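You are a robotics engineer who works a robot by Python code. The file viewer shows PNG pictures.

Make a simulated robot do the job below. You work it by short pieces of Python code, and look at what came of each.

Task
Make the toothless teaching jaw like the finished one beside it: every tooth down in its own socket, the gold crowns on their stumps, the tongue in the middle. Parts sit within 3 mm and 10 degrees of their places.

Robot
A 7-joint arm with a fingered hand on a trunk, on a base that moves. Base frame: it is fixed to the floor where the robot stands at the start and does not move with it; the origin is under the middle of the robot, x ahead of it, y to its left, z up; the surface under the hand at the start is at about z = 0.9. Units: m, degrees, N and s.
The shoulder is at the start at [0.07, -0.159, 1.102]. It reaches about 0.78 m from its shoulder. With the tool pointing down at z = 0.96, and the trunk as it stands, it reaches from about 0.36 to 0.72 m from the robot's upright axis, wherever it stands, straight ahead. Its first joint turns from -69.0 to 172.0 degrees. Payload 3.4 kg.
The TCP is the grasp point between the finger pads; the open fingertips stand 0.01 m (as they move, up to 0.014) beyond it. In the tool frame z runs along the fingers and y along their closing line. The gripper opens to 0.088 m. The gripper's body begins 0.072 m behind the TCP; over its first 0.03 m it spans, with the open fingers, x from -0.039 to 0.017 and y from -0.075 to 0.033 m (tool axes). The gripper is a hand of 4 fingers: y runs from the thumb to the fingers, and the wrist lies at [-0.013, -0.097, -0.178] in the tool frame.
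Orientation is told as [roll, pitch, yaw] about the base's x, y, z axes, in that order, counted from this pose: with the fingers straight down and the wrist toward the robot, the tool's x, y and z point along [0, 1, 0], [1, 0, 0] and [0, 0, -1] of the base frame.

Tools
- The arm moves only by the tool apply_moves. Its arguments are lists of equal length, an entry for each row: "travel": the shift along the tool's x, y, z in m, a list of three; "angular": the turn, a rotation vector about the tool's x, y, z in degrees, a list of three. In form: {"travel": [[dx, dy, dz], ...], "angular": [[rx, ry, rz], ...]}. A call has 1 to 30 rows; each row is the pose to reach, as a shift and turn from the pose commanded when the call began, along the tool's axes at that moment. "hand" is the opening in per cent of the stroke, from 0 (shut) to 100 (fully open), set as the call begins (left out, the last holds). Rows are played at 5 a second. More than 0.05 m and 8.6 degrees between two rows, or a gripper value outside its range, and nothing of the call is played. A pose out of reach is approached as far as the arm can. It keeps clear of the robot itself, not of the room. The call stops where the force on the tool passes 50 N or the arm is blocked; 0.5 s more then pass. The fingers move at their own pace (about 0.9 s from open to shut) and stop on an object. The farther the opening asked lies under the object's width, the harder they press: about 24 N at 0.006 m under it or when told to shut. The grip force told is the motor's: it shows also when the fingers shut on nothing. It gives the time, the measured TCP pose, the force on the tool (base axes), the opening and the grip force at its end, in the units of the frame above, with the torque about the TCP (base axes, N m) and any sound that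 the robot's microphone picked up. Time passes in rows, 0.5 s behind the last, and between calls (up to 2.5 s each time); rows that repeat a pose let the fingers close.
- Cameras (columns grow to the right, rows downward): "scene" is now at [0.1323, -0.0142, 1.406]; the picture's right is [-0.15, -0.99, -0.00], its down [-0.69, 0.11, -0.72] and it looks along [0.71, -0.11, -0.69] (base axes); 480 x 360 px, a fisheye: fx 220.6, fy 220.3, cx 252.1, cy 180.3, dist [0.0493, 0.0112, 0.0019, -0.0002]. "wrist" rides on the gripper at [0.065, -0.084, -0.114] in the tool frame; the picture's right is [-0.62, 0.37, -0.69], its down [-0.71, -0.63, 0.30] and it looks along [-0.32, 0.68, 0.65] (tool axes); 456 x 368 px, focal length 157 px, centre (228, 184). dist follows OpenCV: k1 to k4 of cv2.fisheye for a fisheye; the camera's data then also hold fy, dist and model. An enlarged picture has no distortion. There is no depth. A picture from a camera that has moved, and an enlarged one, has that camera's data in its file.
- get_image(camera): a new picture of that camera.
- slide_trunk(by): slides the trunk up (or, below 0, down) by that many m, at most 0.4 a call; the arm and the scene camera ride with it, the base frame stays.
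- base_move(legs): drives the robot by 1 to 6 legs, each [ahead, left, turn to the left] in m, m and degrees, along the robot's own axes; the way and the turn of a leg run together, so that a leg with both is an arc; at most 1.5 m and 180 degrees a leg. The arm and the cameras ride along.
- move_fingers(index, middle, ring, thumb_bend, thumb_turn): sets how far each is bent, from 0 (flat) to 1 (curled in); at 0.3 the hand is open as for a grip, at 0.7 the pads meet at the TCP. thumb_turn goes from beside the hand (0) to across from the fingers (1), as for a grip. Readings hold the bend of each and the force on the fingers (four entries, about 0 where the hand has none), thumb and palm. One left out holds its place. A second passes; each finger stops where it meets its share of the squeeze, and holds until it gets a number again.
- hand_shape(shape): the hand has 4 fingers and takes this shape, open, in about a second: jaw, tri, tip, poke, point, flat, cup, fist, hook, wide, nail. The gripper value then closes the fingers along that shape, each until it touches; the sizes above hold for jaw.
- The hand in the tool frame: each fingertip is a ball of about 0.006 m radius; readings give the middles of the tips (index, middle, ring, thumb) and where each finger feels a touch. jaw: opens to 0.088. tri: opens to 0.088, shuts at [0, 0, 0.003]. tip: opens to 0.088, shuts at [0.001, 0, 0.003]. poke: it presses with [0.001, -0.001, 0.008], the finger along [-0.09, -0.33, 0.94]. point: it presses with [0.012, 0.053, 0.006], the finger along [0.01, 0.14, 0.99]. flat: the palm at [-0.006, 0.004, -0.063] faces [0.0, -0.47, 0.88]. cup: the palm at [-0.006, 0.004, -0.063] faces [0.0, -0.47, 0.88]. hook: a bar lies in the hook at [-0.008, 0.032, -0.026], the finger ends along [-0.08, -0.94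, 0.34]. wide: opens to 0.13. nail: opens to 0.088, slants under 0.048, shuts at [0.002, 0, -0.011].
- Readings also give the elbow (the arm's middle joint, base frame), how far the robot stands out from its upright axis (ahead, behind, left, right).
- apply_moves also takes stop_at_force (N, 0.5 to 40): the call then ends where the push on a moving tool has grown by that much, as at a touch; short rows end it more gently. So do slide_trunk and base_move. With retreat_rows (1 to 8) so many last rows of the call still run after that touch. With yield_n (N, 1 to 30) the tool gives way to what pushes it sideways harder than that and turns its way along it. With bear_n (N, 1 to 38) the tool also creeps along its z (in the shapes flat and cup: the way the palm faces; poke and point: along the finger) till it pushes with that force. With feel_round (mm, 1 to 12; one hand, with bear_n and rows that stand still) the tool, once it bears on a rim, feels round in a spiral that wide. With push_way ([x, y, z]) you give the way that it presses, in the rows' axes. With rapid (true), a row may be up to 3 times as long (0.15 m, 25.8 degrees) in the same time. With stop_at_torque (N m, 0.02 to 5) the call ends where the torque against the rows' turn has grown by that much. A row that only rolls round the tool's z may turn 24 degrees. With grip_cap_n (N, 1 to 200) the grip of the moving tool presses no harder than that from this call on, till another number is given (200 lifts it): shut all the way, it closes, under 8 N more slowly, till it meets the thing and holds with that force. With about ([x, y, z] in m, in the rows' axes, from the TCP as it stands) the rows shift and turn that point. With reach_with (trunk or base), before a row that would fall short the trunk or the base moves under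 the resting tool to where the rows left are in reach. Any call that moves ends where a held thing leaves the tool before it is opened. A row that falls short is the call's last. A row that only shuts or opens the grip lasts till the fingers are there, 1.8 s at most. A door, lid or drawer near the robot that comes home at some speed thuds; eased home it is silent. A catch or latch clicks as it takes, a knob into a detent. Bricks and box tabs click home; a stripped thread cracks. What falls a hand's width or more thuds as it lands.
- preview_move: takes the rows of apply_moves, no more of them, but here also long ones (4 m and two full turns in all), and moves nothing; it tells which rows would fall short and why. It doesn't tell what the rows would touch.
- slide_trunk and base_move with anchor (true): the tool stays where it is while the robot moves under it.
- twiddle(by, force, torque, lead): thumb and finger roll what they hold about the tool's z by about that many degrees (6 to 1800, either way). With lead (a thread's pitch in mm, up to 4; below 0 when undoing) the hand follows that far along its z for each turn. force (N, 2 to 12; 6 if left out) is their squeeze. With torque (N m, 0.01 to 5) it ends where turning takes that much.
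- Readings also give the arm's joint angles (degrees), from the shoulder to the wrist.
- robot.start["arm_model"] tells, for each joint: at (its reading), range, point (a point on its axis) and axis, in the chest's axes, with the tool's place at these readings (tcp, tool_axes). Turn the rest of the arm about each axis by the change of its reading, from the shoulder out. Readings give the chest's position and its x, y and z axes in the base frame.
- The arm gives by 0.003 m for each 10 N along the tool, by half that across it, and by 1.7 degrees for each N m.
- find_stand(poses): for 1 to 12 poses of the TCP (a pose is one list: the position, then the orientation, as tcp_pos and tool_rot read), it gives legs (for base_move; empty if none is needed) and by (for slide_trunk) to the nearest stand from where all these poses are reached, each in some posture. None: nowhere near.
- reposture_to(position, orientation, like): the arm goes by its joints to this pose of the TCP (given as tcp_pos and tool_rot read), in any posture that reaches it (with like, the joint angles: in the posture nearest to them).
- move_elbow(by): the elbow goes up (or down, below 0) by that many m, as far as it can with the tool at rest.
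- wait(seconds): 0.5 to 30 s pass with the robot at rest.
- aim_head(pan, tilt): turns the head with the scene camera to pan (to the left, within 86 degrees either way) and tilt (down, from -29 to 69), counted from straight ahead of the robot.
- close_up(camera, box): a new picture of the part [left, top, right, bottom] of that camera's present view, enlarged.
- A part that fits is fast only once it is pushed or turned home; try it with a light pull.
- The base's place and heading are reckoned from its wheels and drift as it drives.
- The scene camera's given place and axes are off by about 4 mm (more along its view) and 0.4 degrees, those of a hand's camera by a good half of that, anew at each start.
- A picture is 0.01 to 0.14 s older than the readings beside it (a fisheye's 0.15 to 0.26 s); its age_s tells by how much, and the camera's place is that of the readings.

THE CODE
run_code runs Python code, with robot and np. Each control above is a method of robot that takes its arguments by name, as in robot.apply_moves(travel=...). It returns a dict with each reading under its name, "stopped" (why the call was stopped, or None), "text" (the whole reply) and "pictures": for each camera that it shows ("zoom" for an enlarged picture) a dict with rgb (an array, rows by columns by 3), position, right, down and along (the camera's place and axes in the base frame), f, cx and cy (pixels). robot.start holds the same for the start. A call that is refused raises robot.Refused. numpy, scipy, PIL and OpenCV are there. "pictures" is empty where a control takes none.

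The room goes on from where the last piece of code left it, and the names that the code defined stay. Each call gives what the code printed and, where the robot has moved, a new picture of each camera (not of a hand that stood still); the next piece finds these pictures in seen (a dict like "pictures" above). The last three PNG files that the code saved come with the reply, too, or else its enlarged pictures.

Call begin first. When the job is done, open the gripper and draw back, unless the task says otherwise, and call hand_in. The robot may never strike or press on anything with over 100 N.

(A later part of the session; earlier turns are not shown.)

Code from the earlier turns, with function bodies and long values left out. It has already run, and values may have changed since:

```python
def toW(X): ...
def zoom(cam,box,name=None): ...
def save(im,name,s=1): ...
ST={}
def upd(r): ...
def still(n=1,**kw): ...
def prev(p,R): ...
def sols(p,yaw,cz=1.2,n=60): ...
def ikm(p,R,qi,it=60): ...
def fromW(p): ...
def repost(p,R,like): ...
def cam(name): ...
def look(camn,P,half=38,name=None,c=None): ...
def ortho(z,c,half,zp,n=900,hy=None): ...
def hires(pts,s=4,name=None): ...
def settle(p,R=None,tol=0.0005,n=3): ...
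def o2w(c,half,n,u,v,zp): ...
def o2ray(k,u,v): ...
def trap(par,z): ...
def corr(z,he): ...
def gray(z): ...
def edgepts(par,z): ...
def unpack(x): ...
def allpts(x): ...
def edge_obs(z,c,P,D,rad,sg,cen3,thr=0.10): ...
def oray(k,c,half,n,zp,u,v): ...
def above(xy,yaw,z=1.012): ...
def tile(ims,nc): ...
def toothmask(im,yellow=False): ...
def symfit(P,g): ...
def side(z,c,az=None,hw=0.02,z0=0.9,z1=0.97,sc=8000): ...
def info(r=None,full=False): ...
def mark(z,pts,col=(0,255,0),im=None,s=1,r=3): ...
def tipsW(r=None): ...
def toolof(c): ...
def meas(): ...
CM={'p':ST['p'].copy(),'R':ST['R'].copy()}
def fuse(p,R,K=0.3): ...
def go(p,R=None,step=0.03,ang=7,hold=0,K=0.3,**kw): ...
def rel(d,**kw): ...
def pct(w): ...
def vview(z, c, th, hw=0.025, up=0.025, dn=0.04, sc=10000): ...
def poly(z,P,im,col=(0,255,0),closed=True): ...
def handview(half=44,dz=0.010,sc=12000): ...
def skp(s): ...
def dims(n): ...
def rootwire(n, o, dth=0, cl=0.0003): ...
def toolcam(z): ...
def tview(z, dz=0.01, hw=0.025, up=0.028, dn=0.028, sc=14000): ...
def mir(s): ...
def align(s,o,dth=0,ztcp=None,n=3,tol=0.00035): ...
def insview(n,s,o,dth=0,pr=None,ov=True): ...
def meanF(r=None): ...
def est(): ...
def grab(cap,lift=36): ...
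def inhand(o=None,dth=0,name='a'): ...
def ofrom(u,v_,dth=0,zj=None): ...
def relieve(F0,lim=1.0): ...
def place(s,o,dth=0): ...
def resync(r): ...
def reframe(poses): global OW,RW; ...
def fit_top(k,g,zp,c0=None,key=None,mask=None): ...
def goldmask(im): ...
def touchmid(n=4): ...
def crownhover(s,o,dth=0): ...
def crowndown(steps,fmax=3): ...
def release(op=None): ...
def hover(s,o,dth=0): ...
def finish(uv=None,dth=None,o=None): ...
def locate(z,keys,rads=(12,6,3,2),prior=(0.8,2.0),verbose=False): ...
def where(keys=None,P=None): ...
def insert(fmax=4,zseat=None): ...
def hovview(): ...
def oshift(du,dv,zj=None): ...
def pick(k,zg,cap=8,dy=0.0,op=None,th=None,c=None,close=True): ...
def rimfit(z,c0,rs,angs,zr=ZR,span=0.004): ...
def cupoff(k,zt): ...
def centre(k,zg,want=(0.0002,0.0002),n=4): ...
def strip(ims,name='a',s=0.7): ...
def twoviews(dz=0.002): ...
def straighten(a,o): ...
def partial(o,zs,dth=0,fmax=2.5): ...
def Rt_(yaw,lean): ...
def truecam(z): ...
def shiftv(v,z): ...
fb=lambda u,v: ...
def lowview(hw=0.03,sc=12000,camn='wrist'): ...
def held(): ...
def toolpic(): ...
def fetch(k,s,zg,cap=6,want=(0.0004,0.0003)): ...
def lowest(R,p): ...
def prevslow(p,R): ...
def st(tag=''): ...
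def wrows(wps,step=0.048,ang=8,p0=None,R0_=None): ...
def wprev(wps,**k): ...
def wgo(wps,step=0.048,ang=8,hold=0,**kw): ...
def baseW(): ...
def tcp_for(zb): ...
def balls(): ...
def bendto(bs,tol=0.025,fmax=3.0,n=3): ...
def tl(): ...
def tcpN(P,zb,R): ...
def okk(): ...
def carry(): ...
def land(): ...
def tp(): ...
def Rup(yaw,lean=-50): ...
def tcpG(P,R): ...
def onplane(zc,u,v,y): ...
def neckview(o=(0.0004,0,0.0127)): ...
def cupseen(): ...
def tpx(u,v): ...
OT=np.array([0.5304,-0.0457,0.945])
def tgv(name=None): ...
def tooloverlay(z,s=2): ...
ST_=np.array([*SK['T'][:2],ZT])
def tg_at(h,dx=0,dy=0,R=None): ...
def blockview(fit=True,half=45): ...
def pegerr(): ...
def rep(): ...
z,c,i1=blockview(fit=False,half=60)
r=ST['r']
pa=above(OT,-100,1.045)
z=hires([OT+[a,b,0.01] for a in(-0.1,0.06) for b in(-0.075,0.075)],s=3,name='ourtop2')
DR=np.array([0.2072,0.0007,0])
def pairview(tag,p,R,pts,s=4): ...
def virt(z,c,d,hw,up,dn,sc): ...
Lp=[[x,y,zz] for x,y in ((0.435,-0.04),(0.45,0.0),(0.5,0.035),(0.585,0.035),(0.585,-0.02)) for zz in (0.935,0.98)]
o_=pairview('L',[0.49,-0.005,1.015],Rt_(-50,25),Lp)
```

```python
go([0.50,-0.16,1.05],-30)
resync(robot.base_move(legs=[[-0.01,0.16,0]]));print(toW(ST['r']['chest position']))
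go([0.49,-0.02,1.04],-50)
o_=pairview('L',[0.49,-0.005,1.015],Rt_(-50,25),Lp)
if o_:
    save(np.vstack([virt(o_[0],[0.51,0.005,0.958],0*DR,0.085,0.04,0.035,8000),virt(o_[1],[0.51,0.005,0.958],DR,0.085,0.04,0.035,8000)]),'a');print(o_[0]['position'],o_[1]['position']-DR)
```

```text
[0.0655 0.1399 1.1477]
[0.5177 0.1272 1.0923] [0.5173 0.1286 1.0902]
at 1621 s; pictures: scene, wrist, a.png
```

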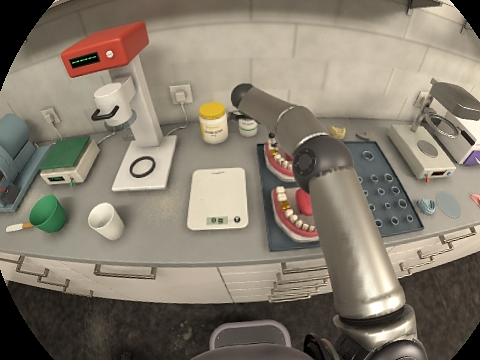

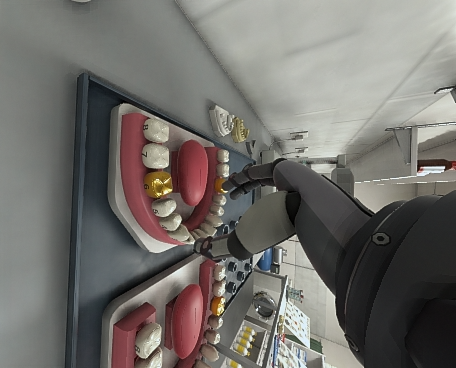

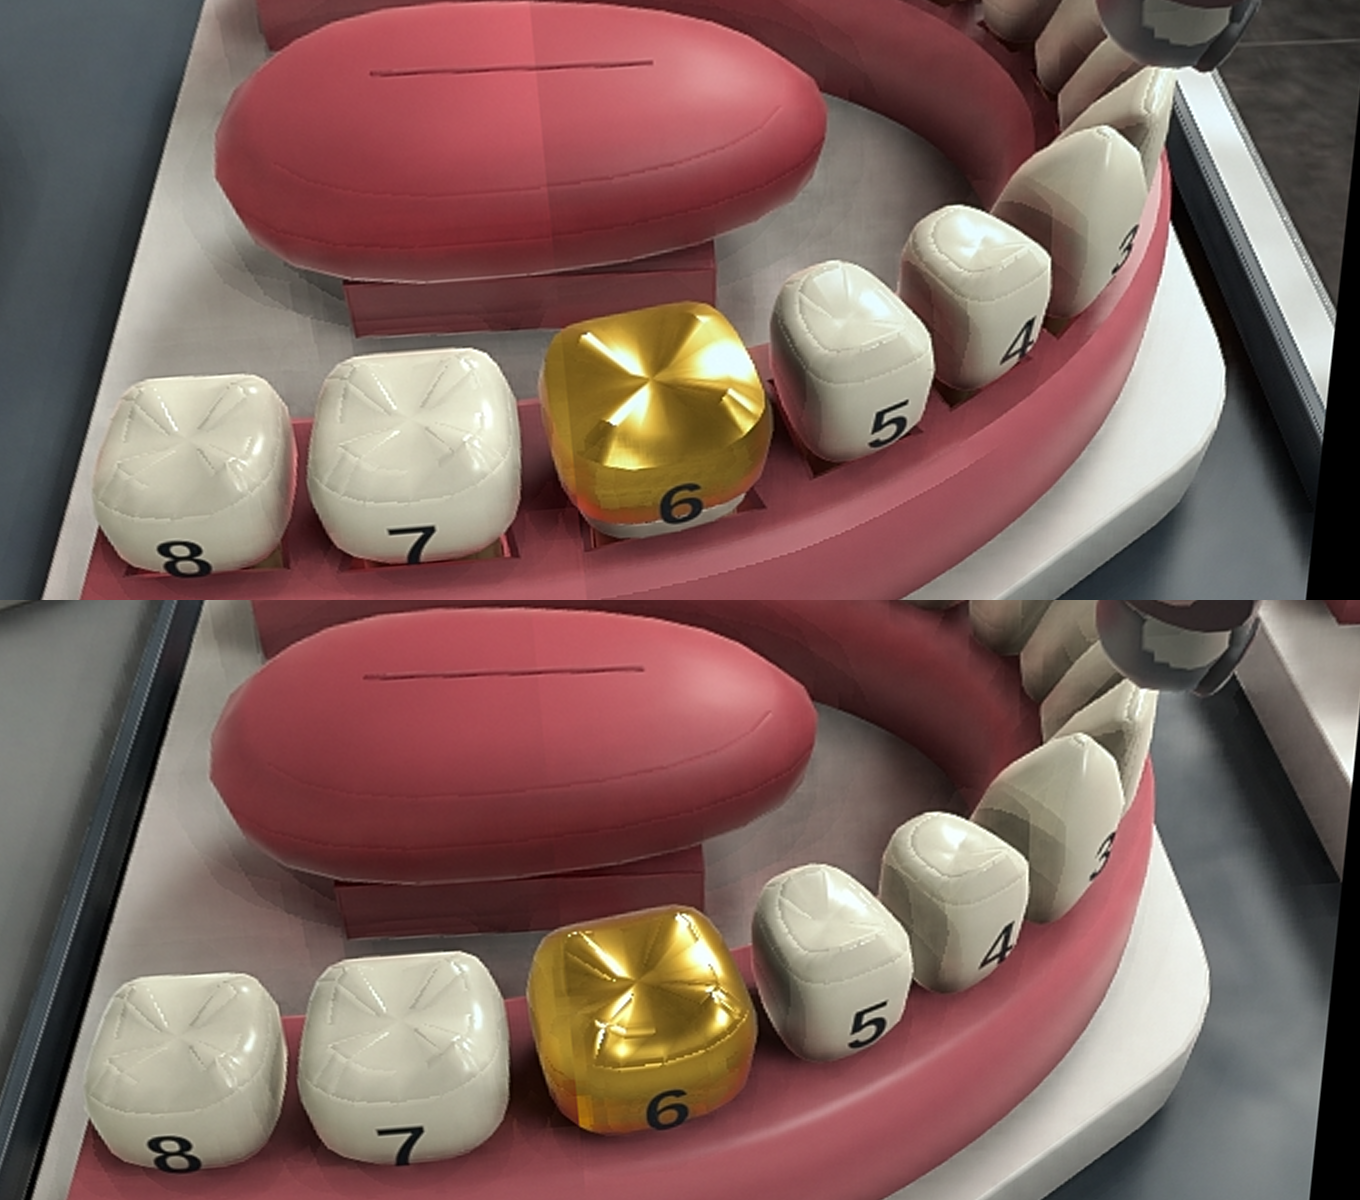

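```python
go([0.62,-0.05,1.06],-30);go([0.52,-0.05,1.06],10)
resync(robot.base_move(legs=[[-0.02,-0.16,0]]));print(toW(ST['r']['chest position']))
go([0.47,-0.06,1.04],40)
Fp=[[x,y,zz] for x,y in ((0.435,-0.02),(0.435,-0.07),(0.48,0.025),(0.48,-0.115)) for zz in (0.94,0.98)]
o_=pairview('F',[0.455,-0.07,1.02],Rt_(40,25),Fp)
if o_:
    save(np.vstack([virt(o_[0],[0.455,-0.046,0.96],0*DR,0.07,0.04,0.03,9000),virt(o_[1],[0.455,-0.046,0.96],DR,0.07,0.04,0.03,9000)]),'a');print(o_[0]['position'],o_[1]['position']-DR)
go([0.60,-0.12,1.05],60)
Rp_=[[x,-0.0914-y,zz] for x,y,zz in Lp]
o_=pairview('R',[0.475,-0.125,1.015],Rt_(80,25),Rp_)
if o_:
    save(np.vstack([virt(o_[0],[0.505,-0.096,0.958],0*DR,0.085,0.045,0.035,8000),virt(o_[1],[0.505,-0.096,0.958],DR,0.085,0.045,0.035,8000)]),'b');print(o_[0]['position'],o_[1]['position']-DR)
```

```text
[ 0.0475 -0.0188  1.1467]
[ 0.3203 -0.0409  1.0953] [ 0.3231 -0.0406  1.0973]
[ 0.3558 -0.1896  1.0925] [ 0.3552 -0.189   1.0929]
at 1660 s; pictures: scene, wrist, a.png, b.png
```

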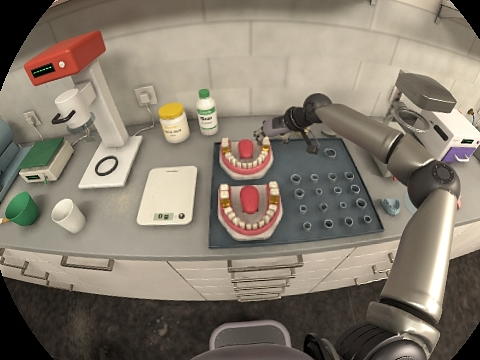

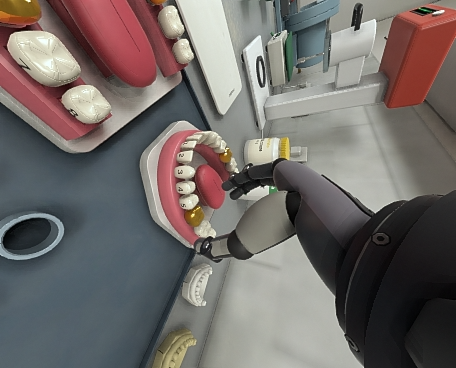

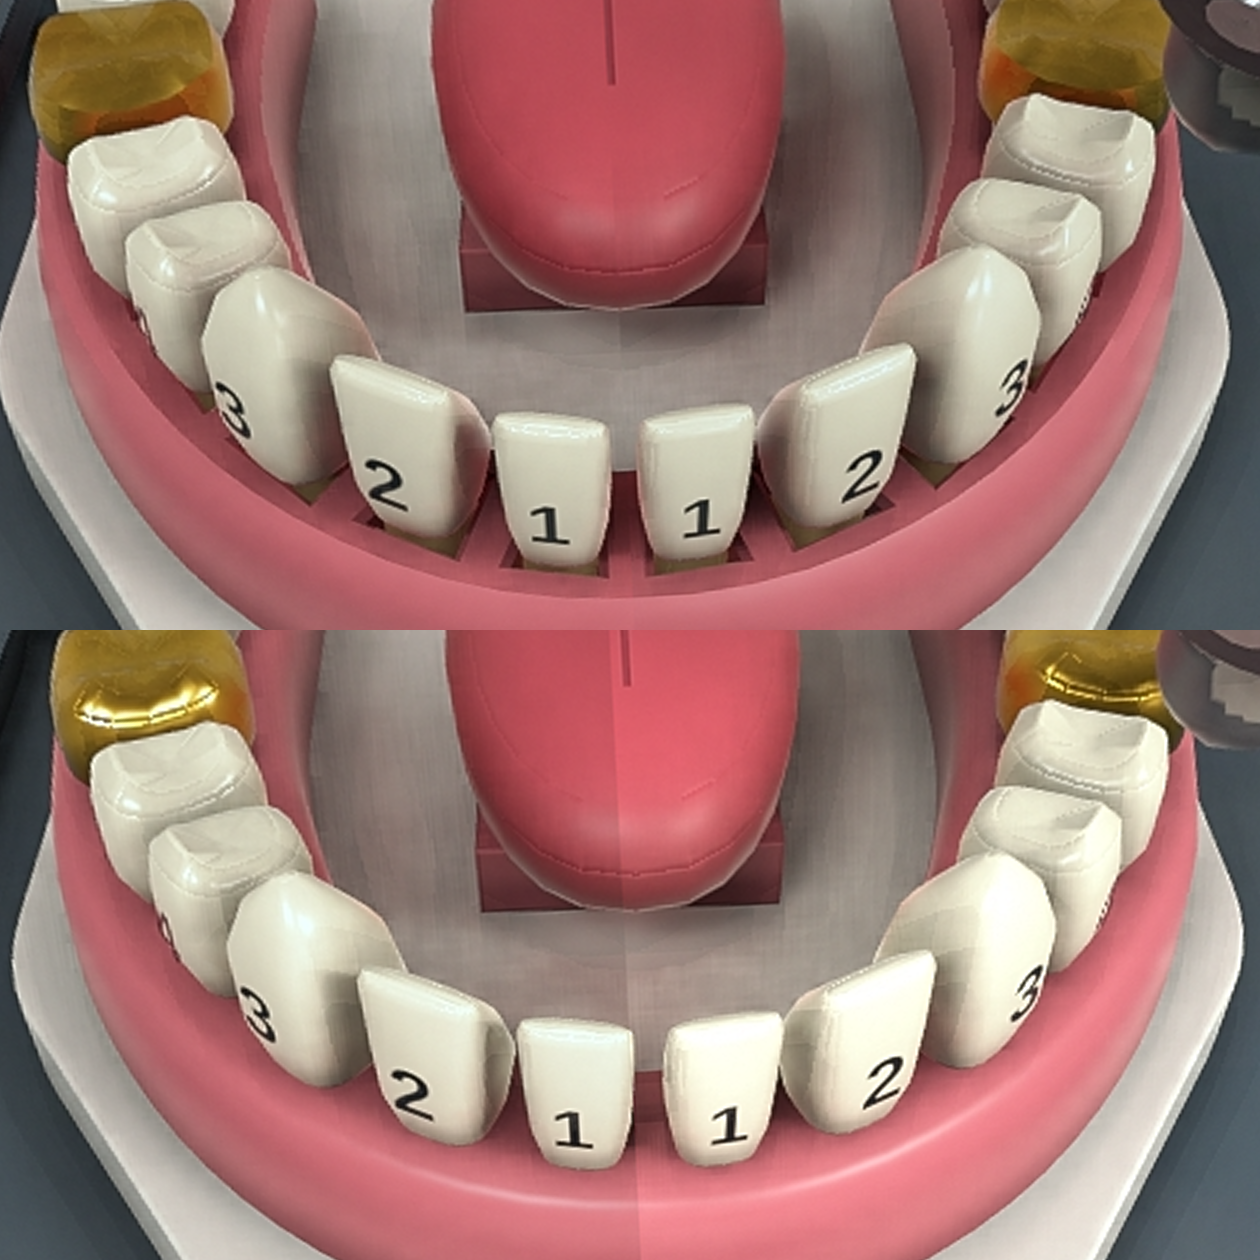

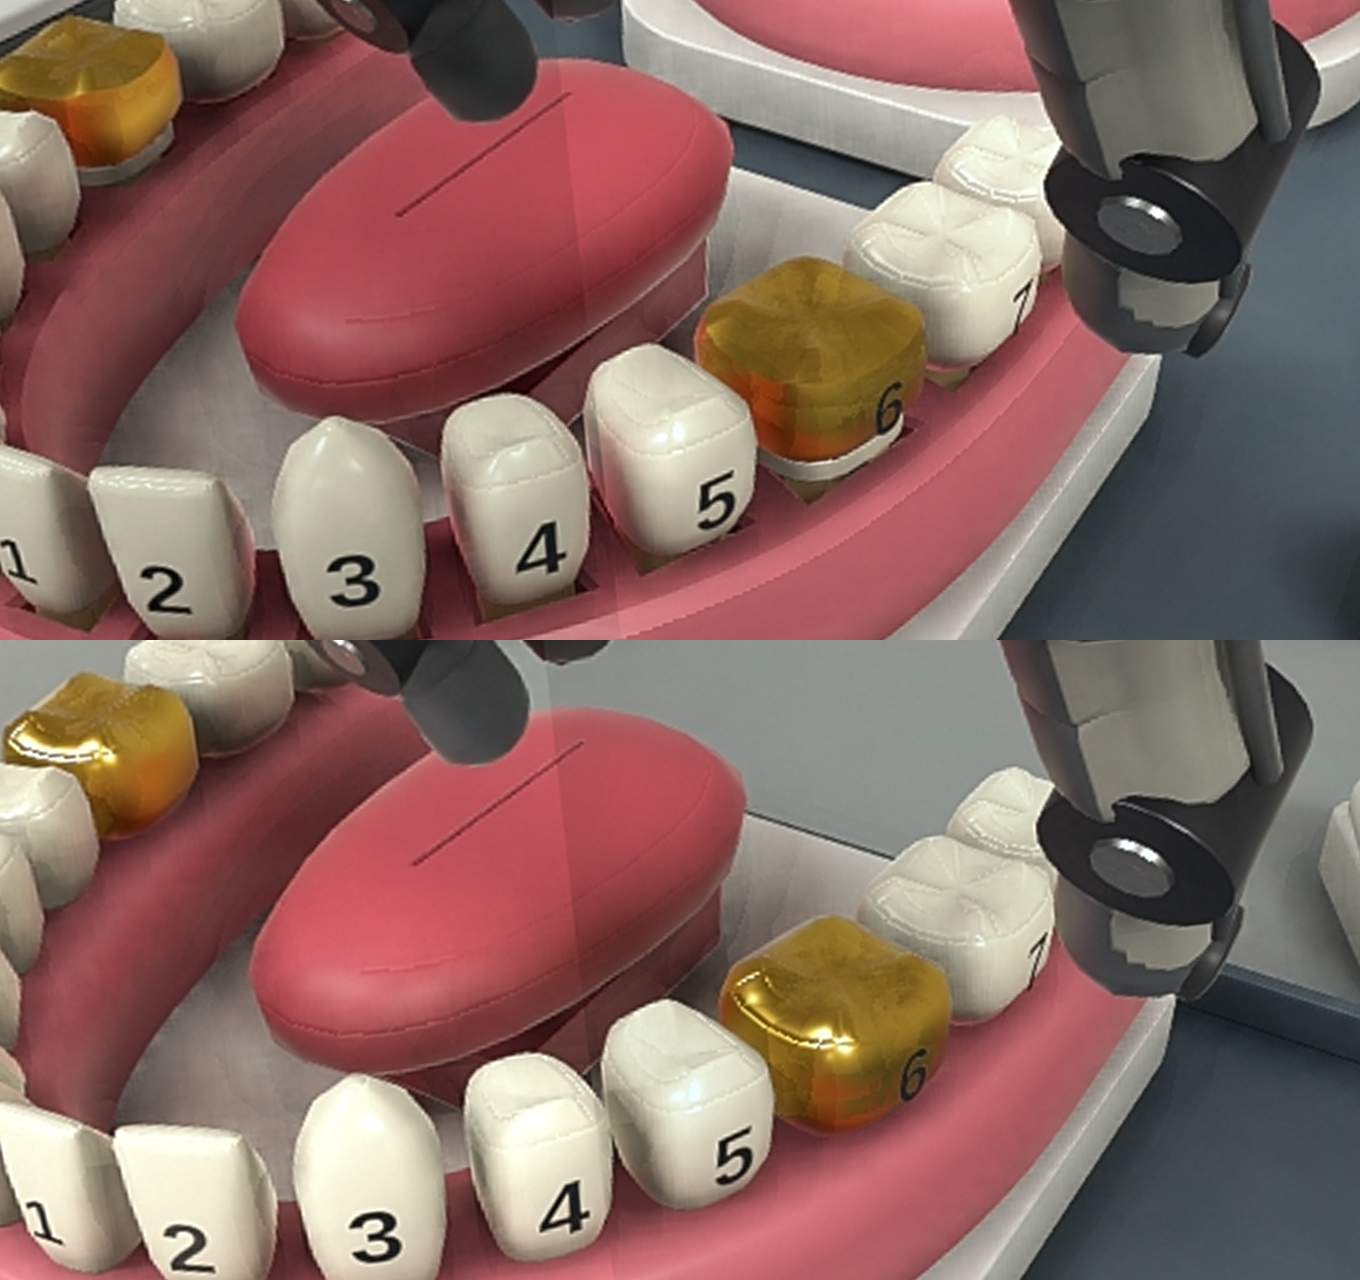

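```python
go([0.62,-0.18,1.09],40,step=0.025);go([0.42,-0.30,1.10],10,step=0.03)
upd(robot.hand_shape(shape='jaw'));still(3,hand=100,grip_cap_n=200)
resync(robot.base_move(legs=[[-0.12,0,0]]));info()
upd(robot.wait(seconds=3))
save(look('scene',[0.61,-0.15,0.93],70)['rgb'],'a',2)
save(np.hstack([robot.start['pictures']['scene']['rgb'],cam('scene')['rgb']]),'b',1.9)
```

```text
p [ 300.9 -300.8 1100.1] rpy [ 0.1 -0.1 10. ] F [-0.9  0.2  0.7] w 0.079 gf 0.1 stop None
at 1673 s; pictures: scene, wrist, a.png, b.png
```

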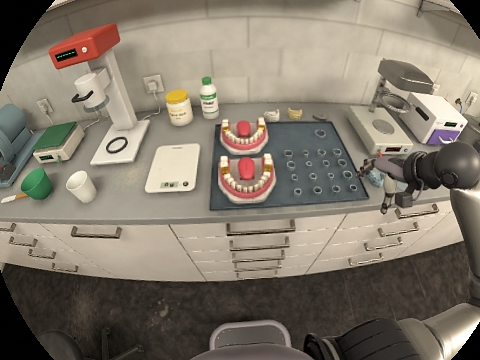

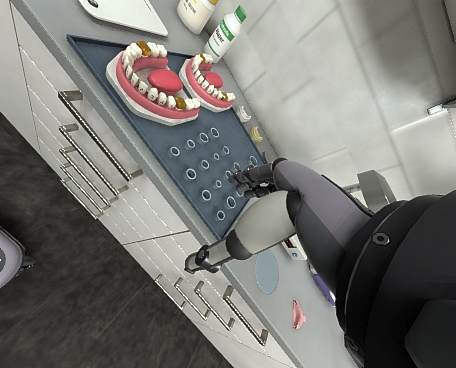

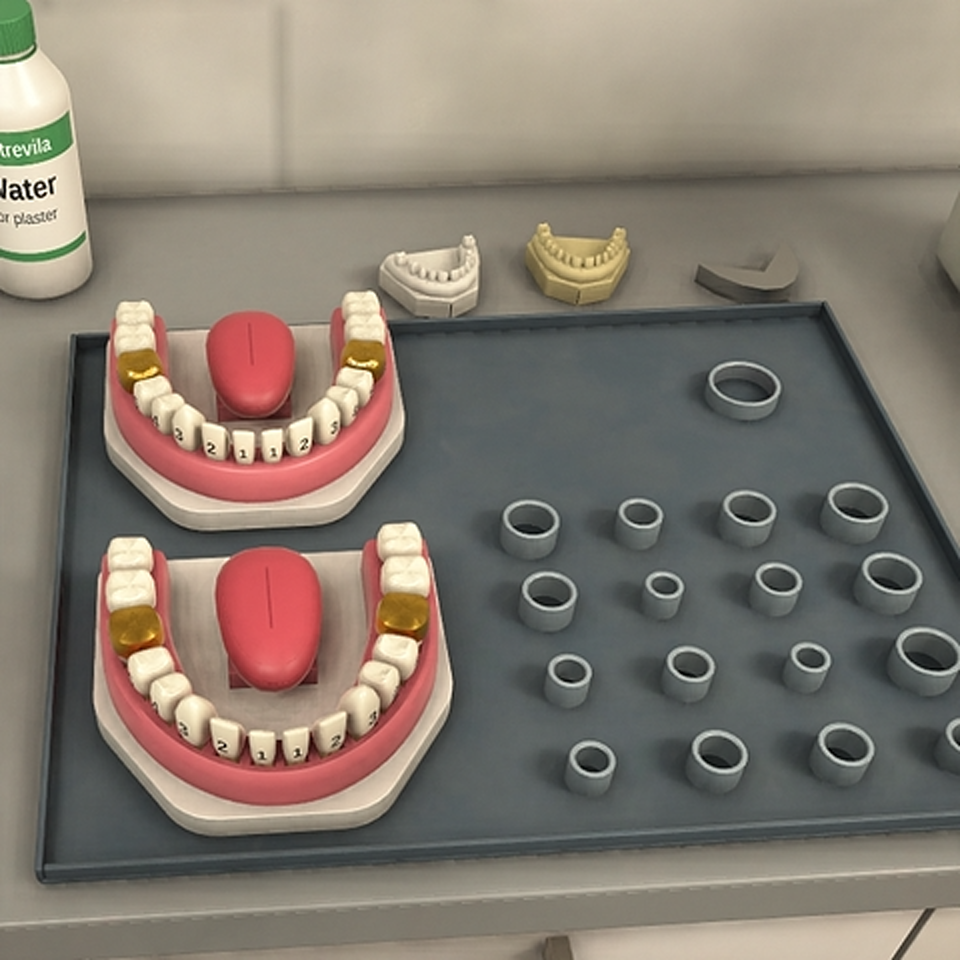

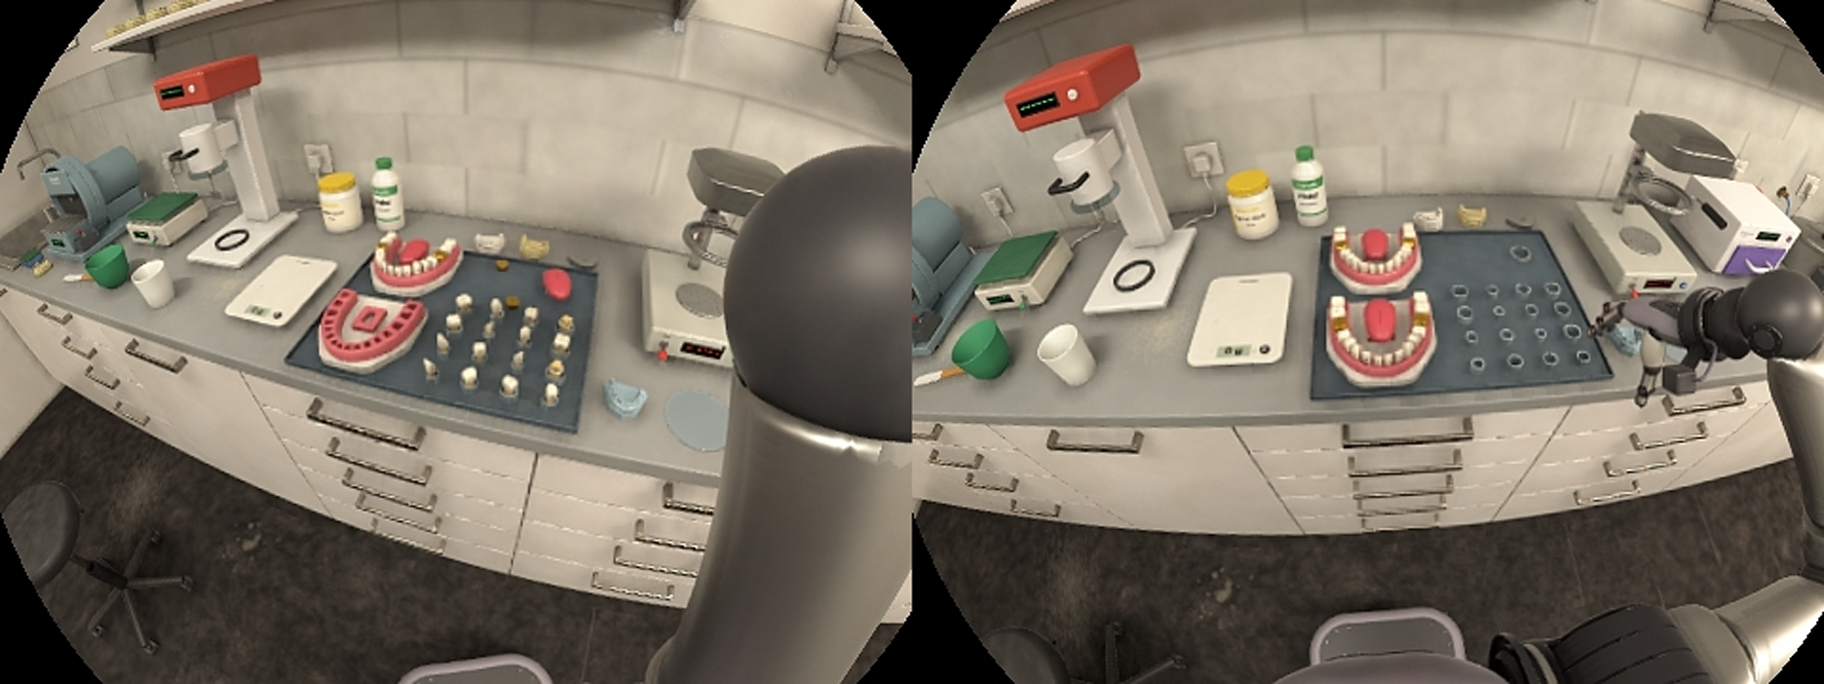

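Request:
hand_in()

```text
Handed in.
```

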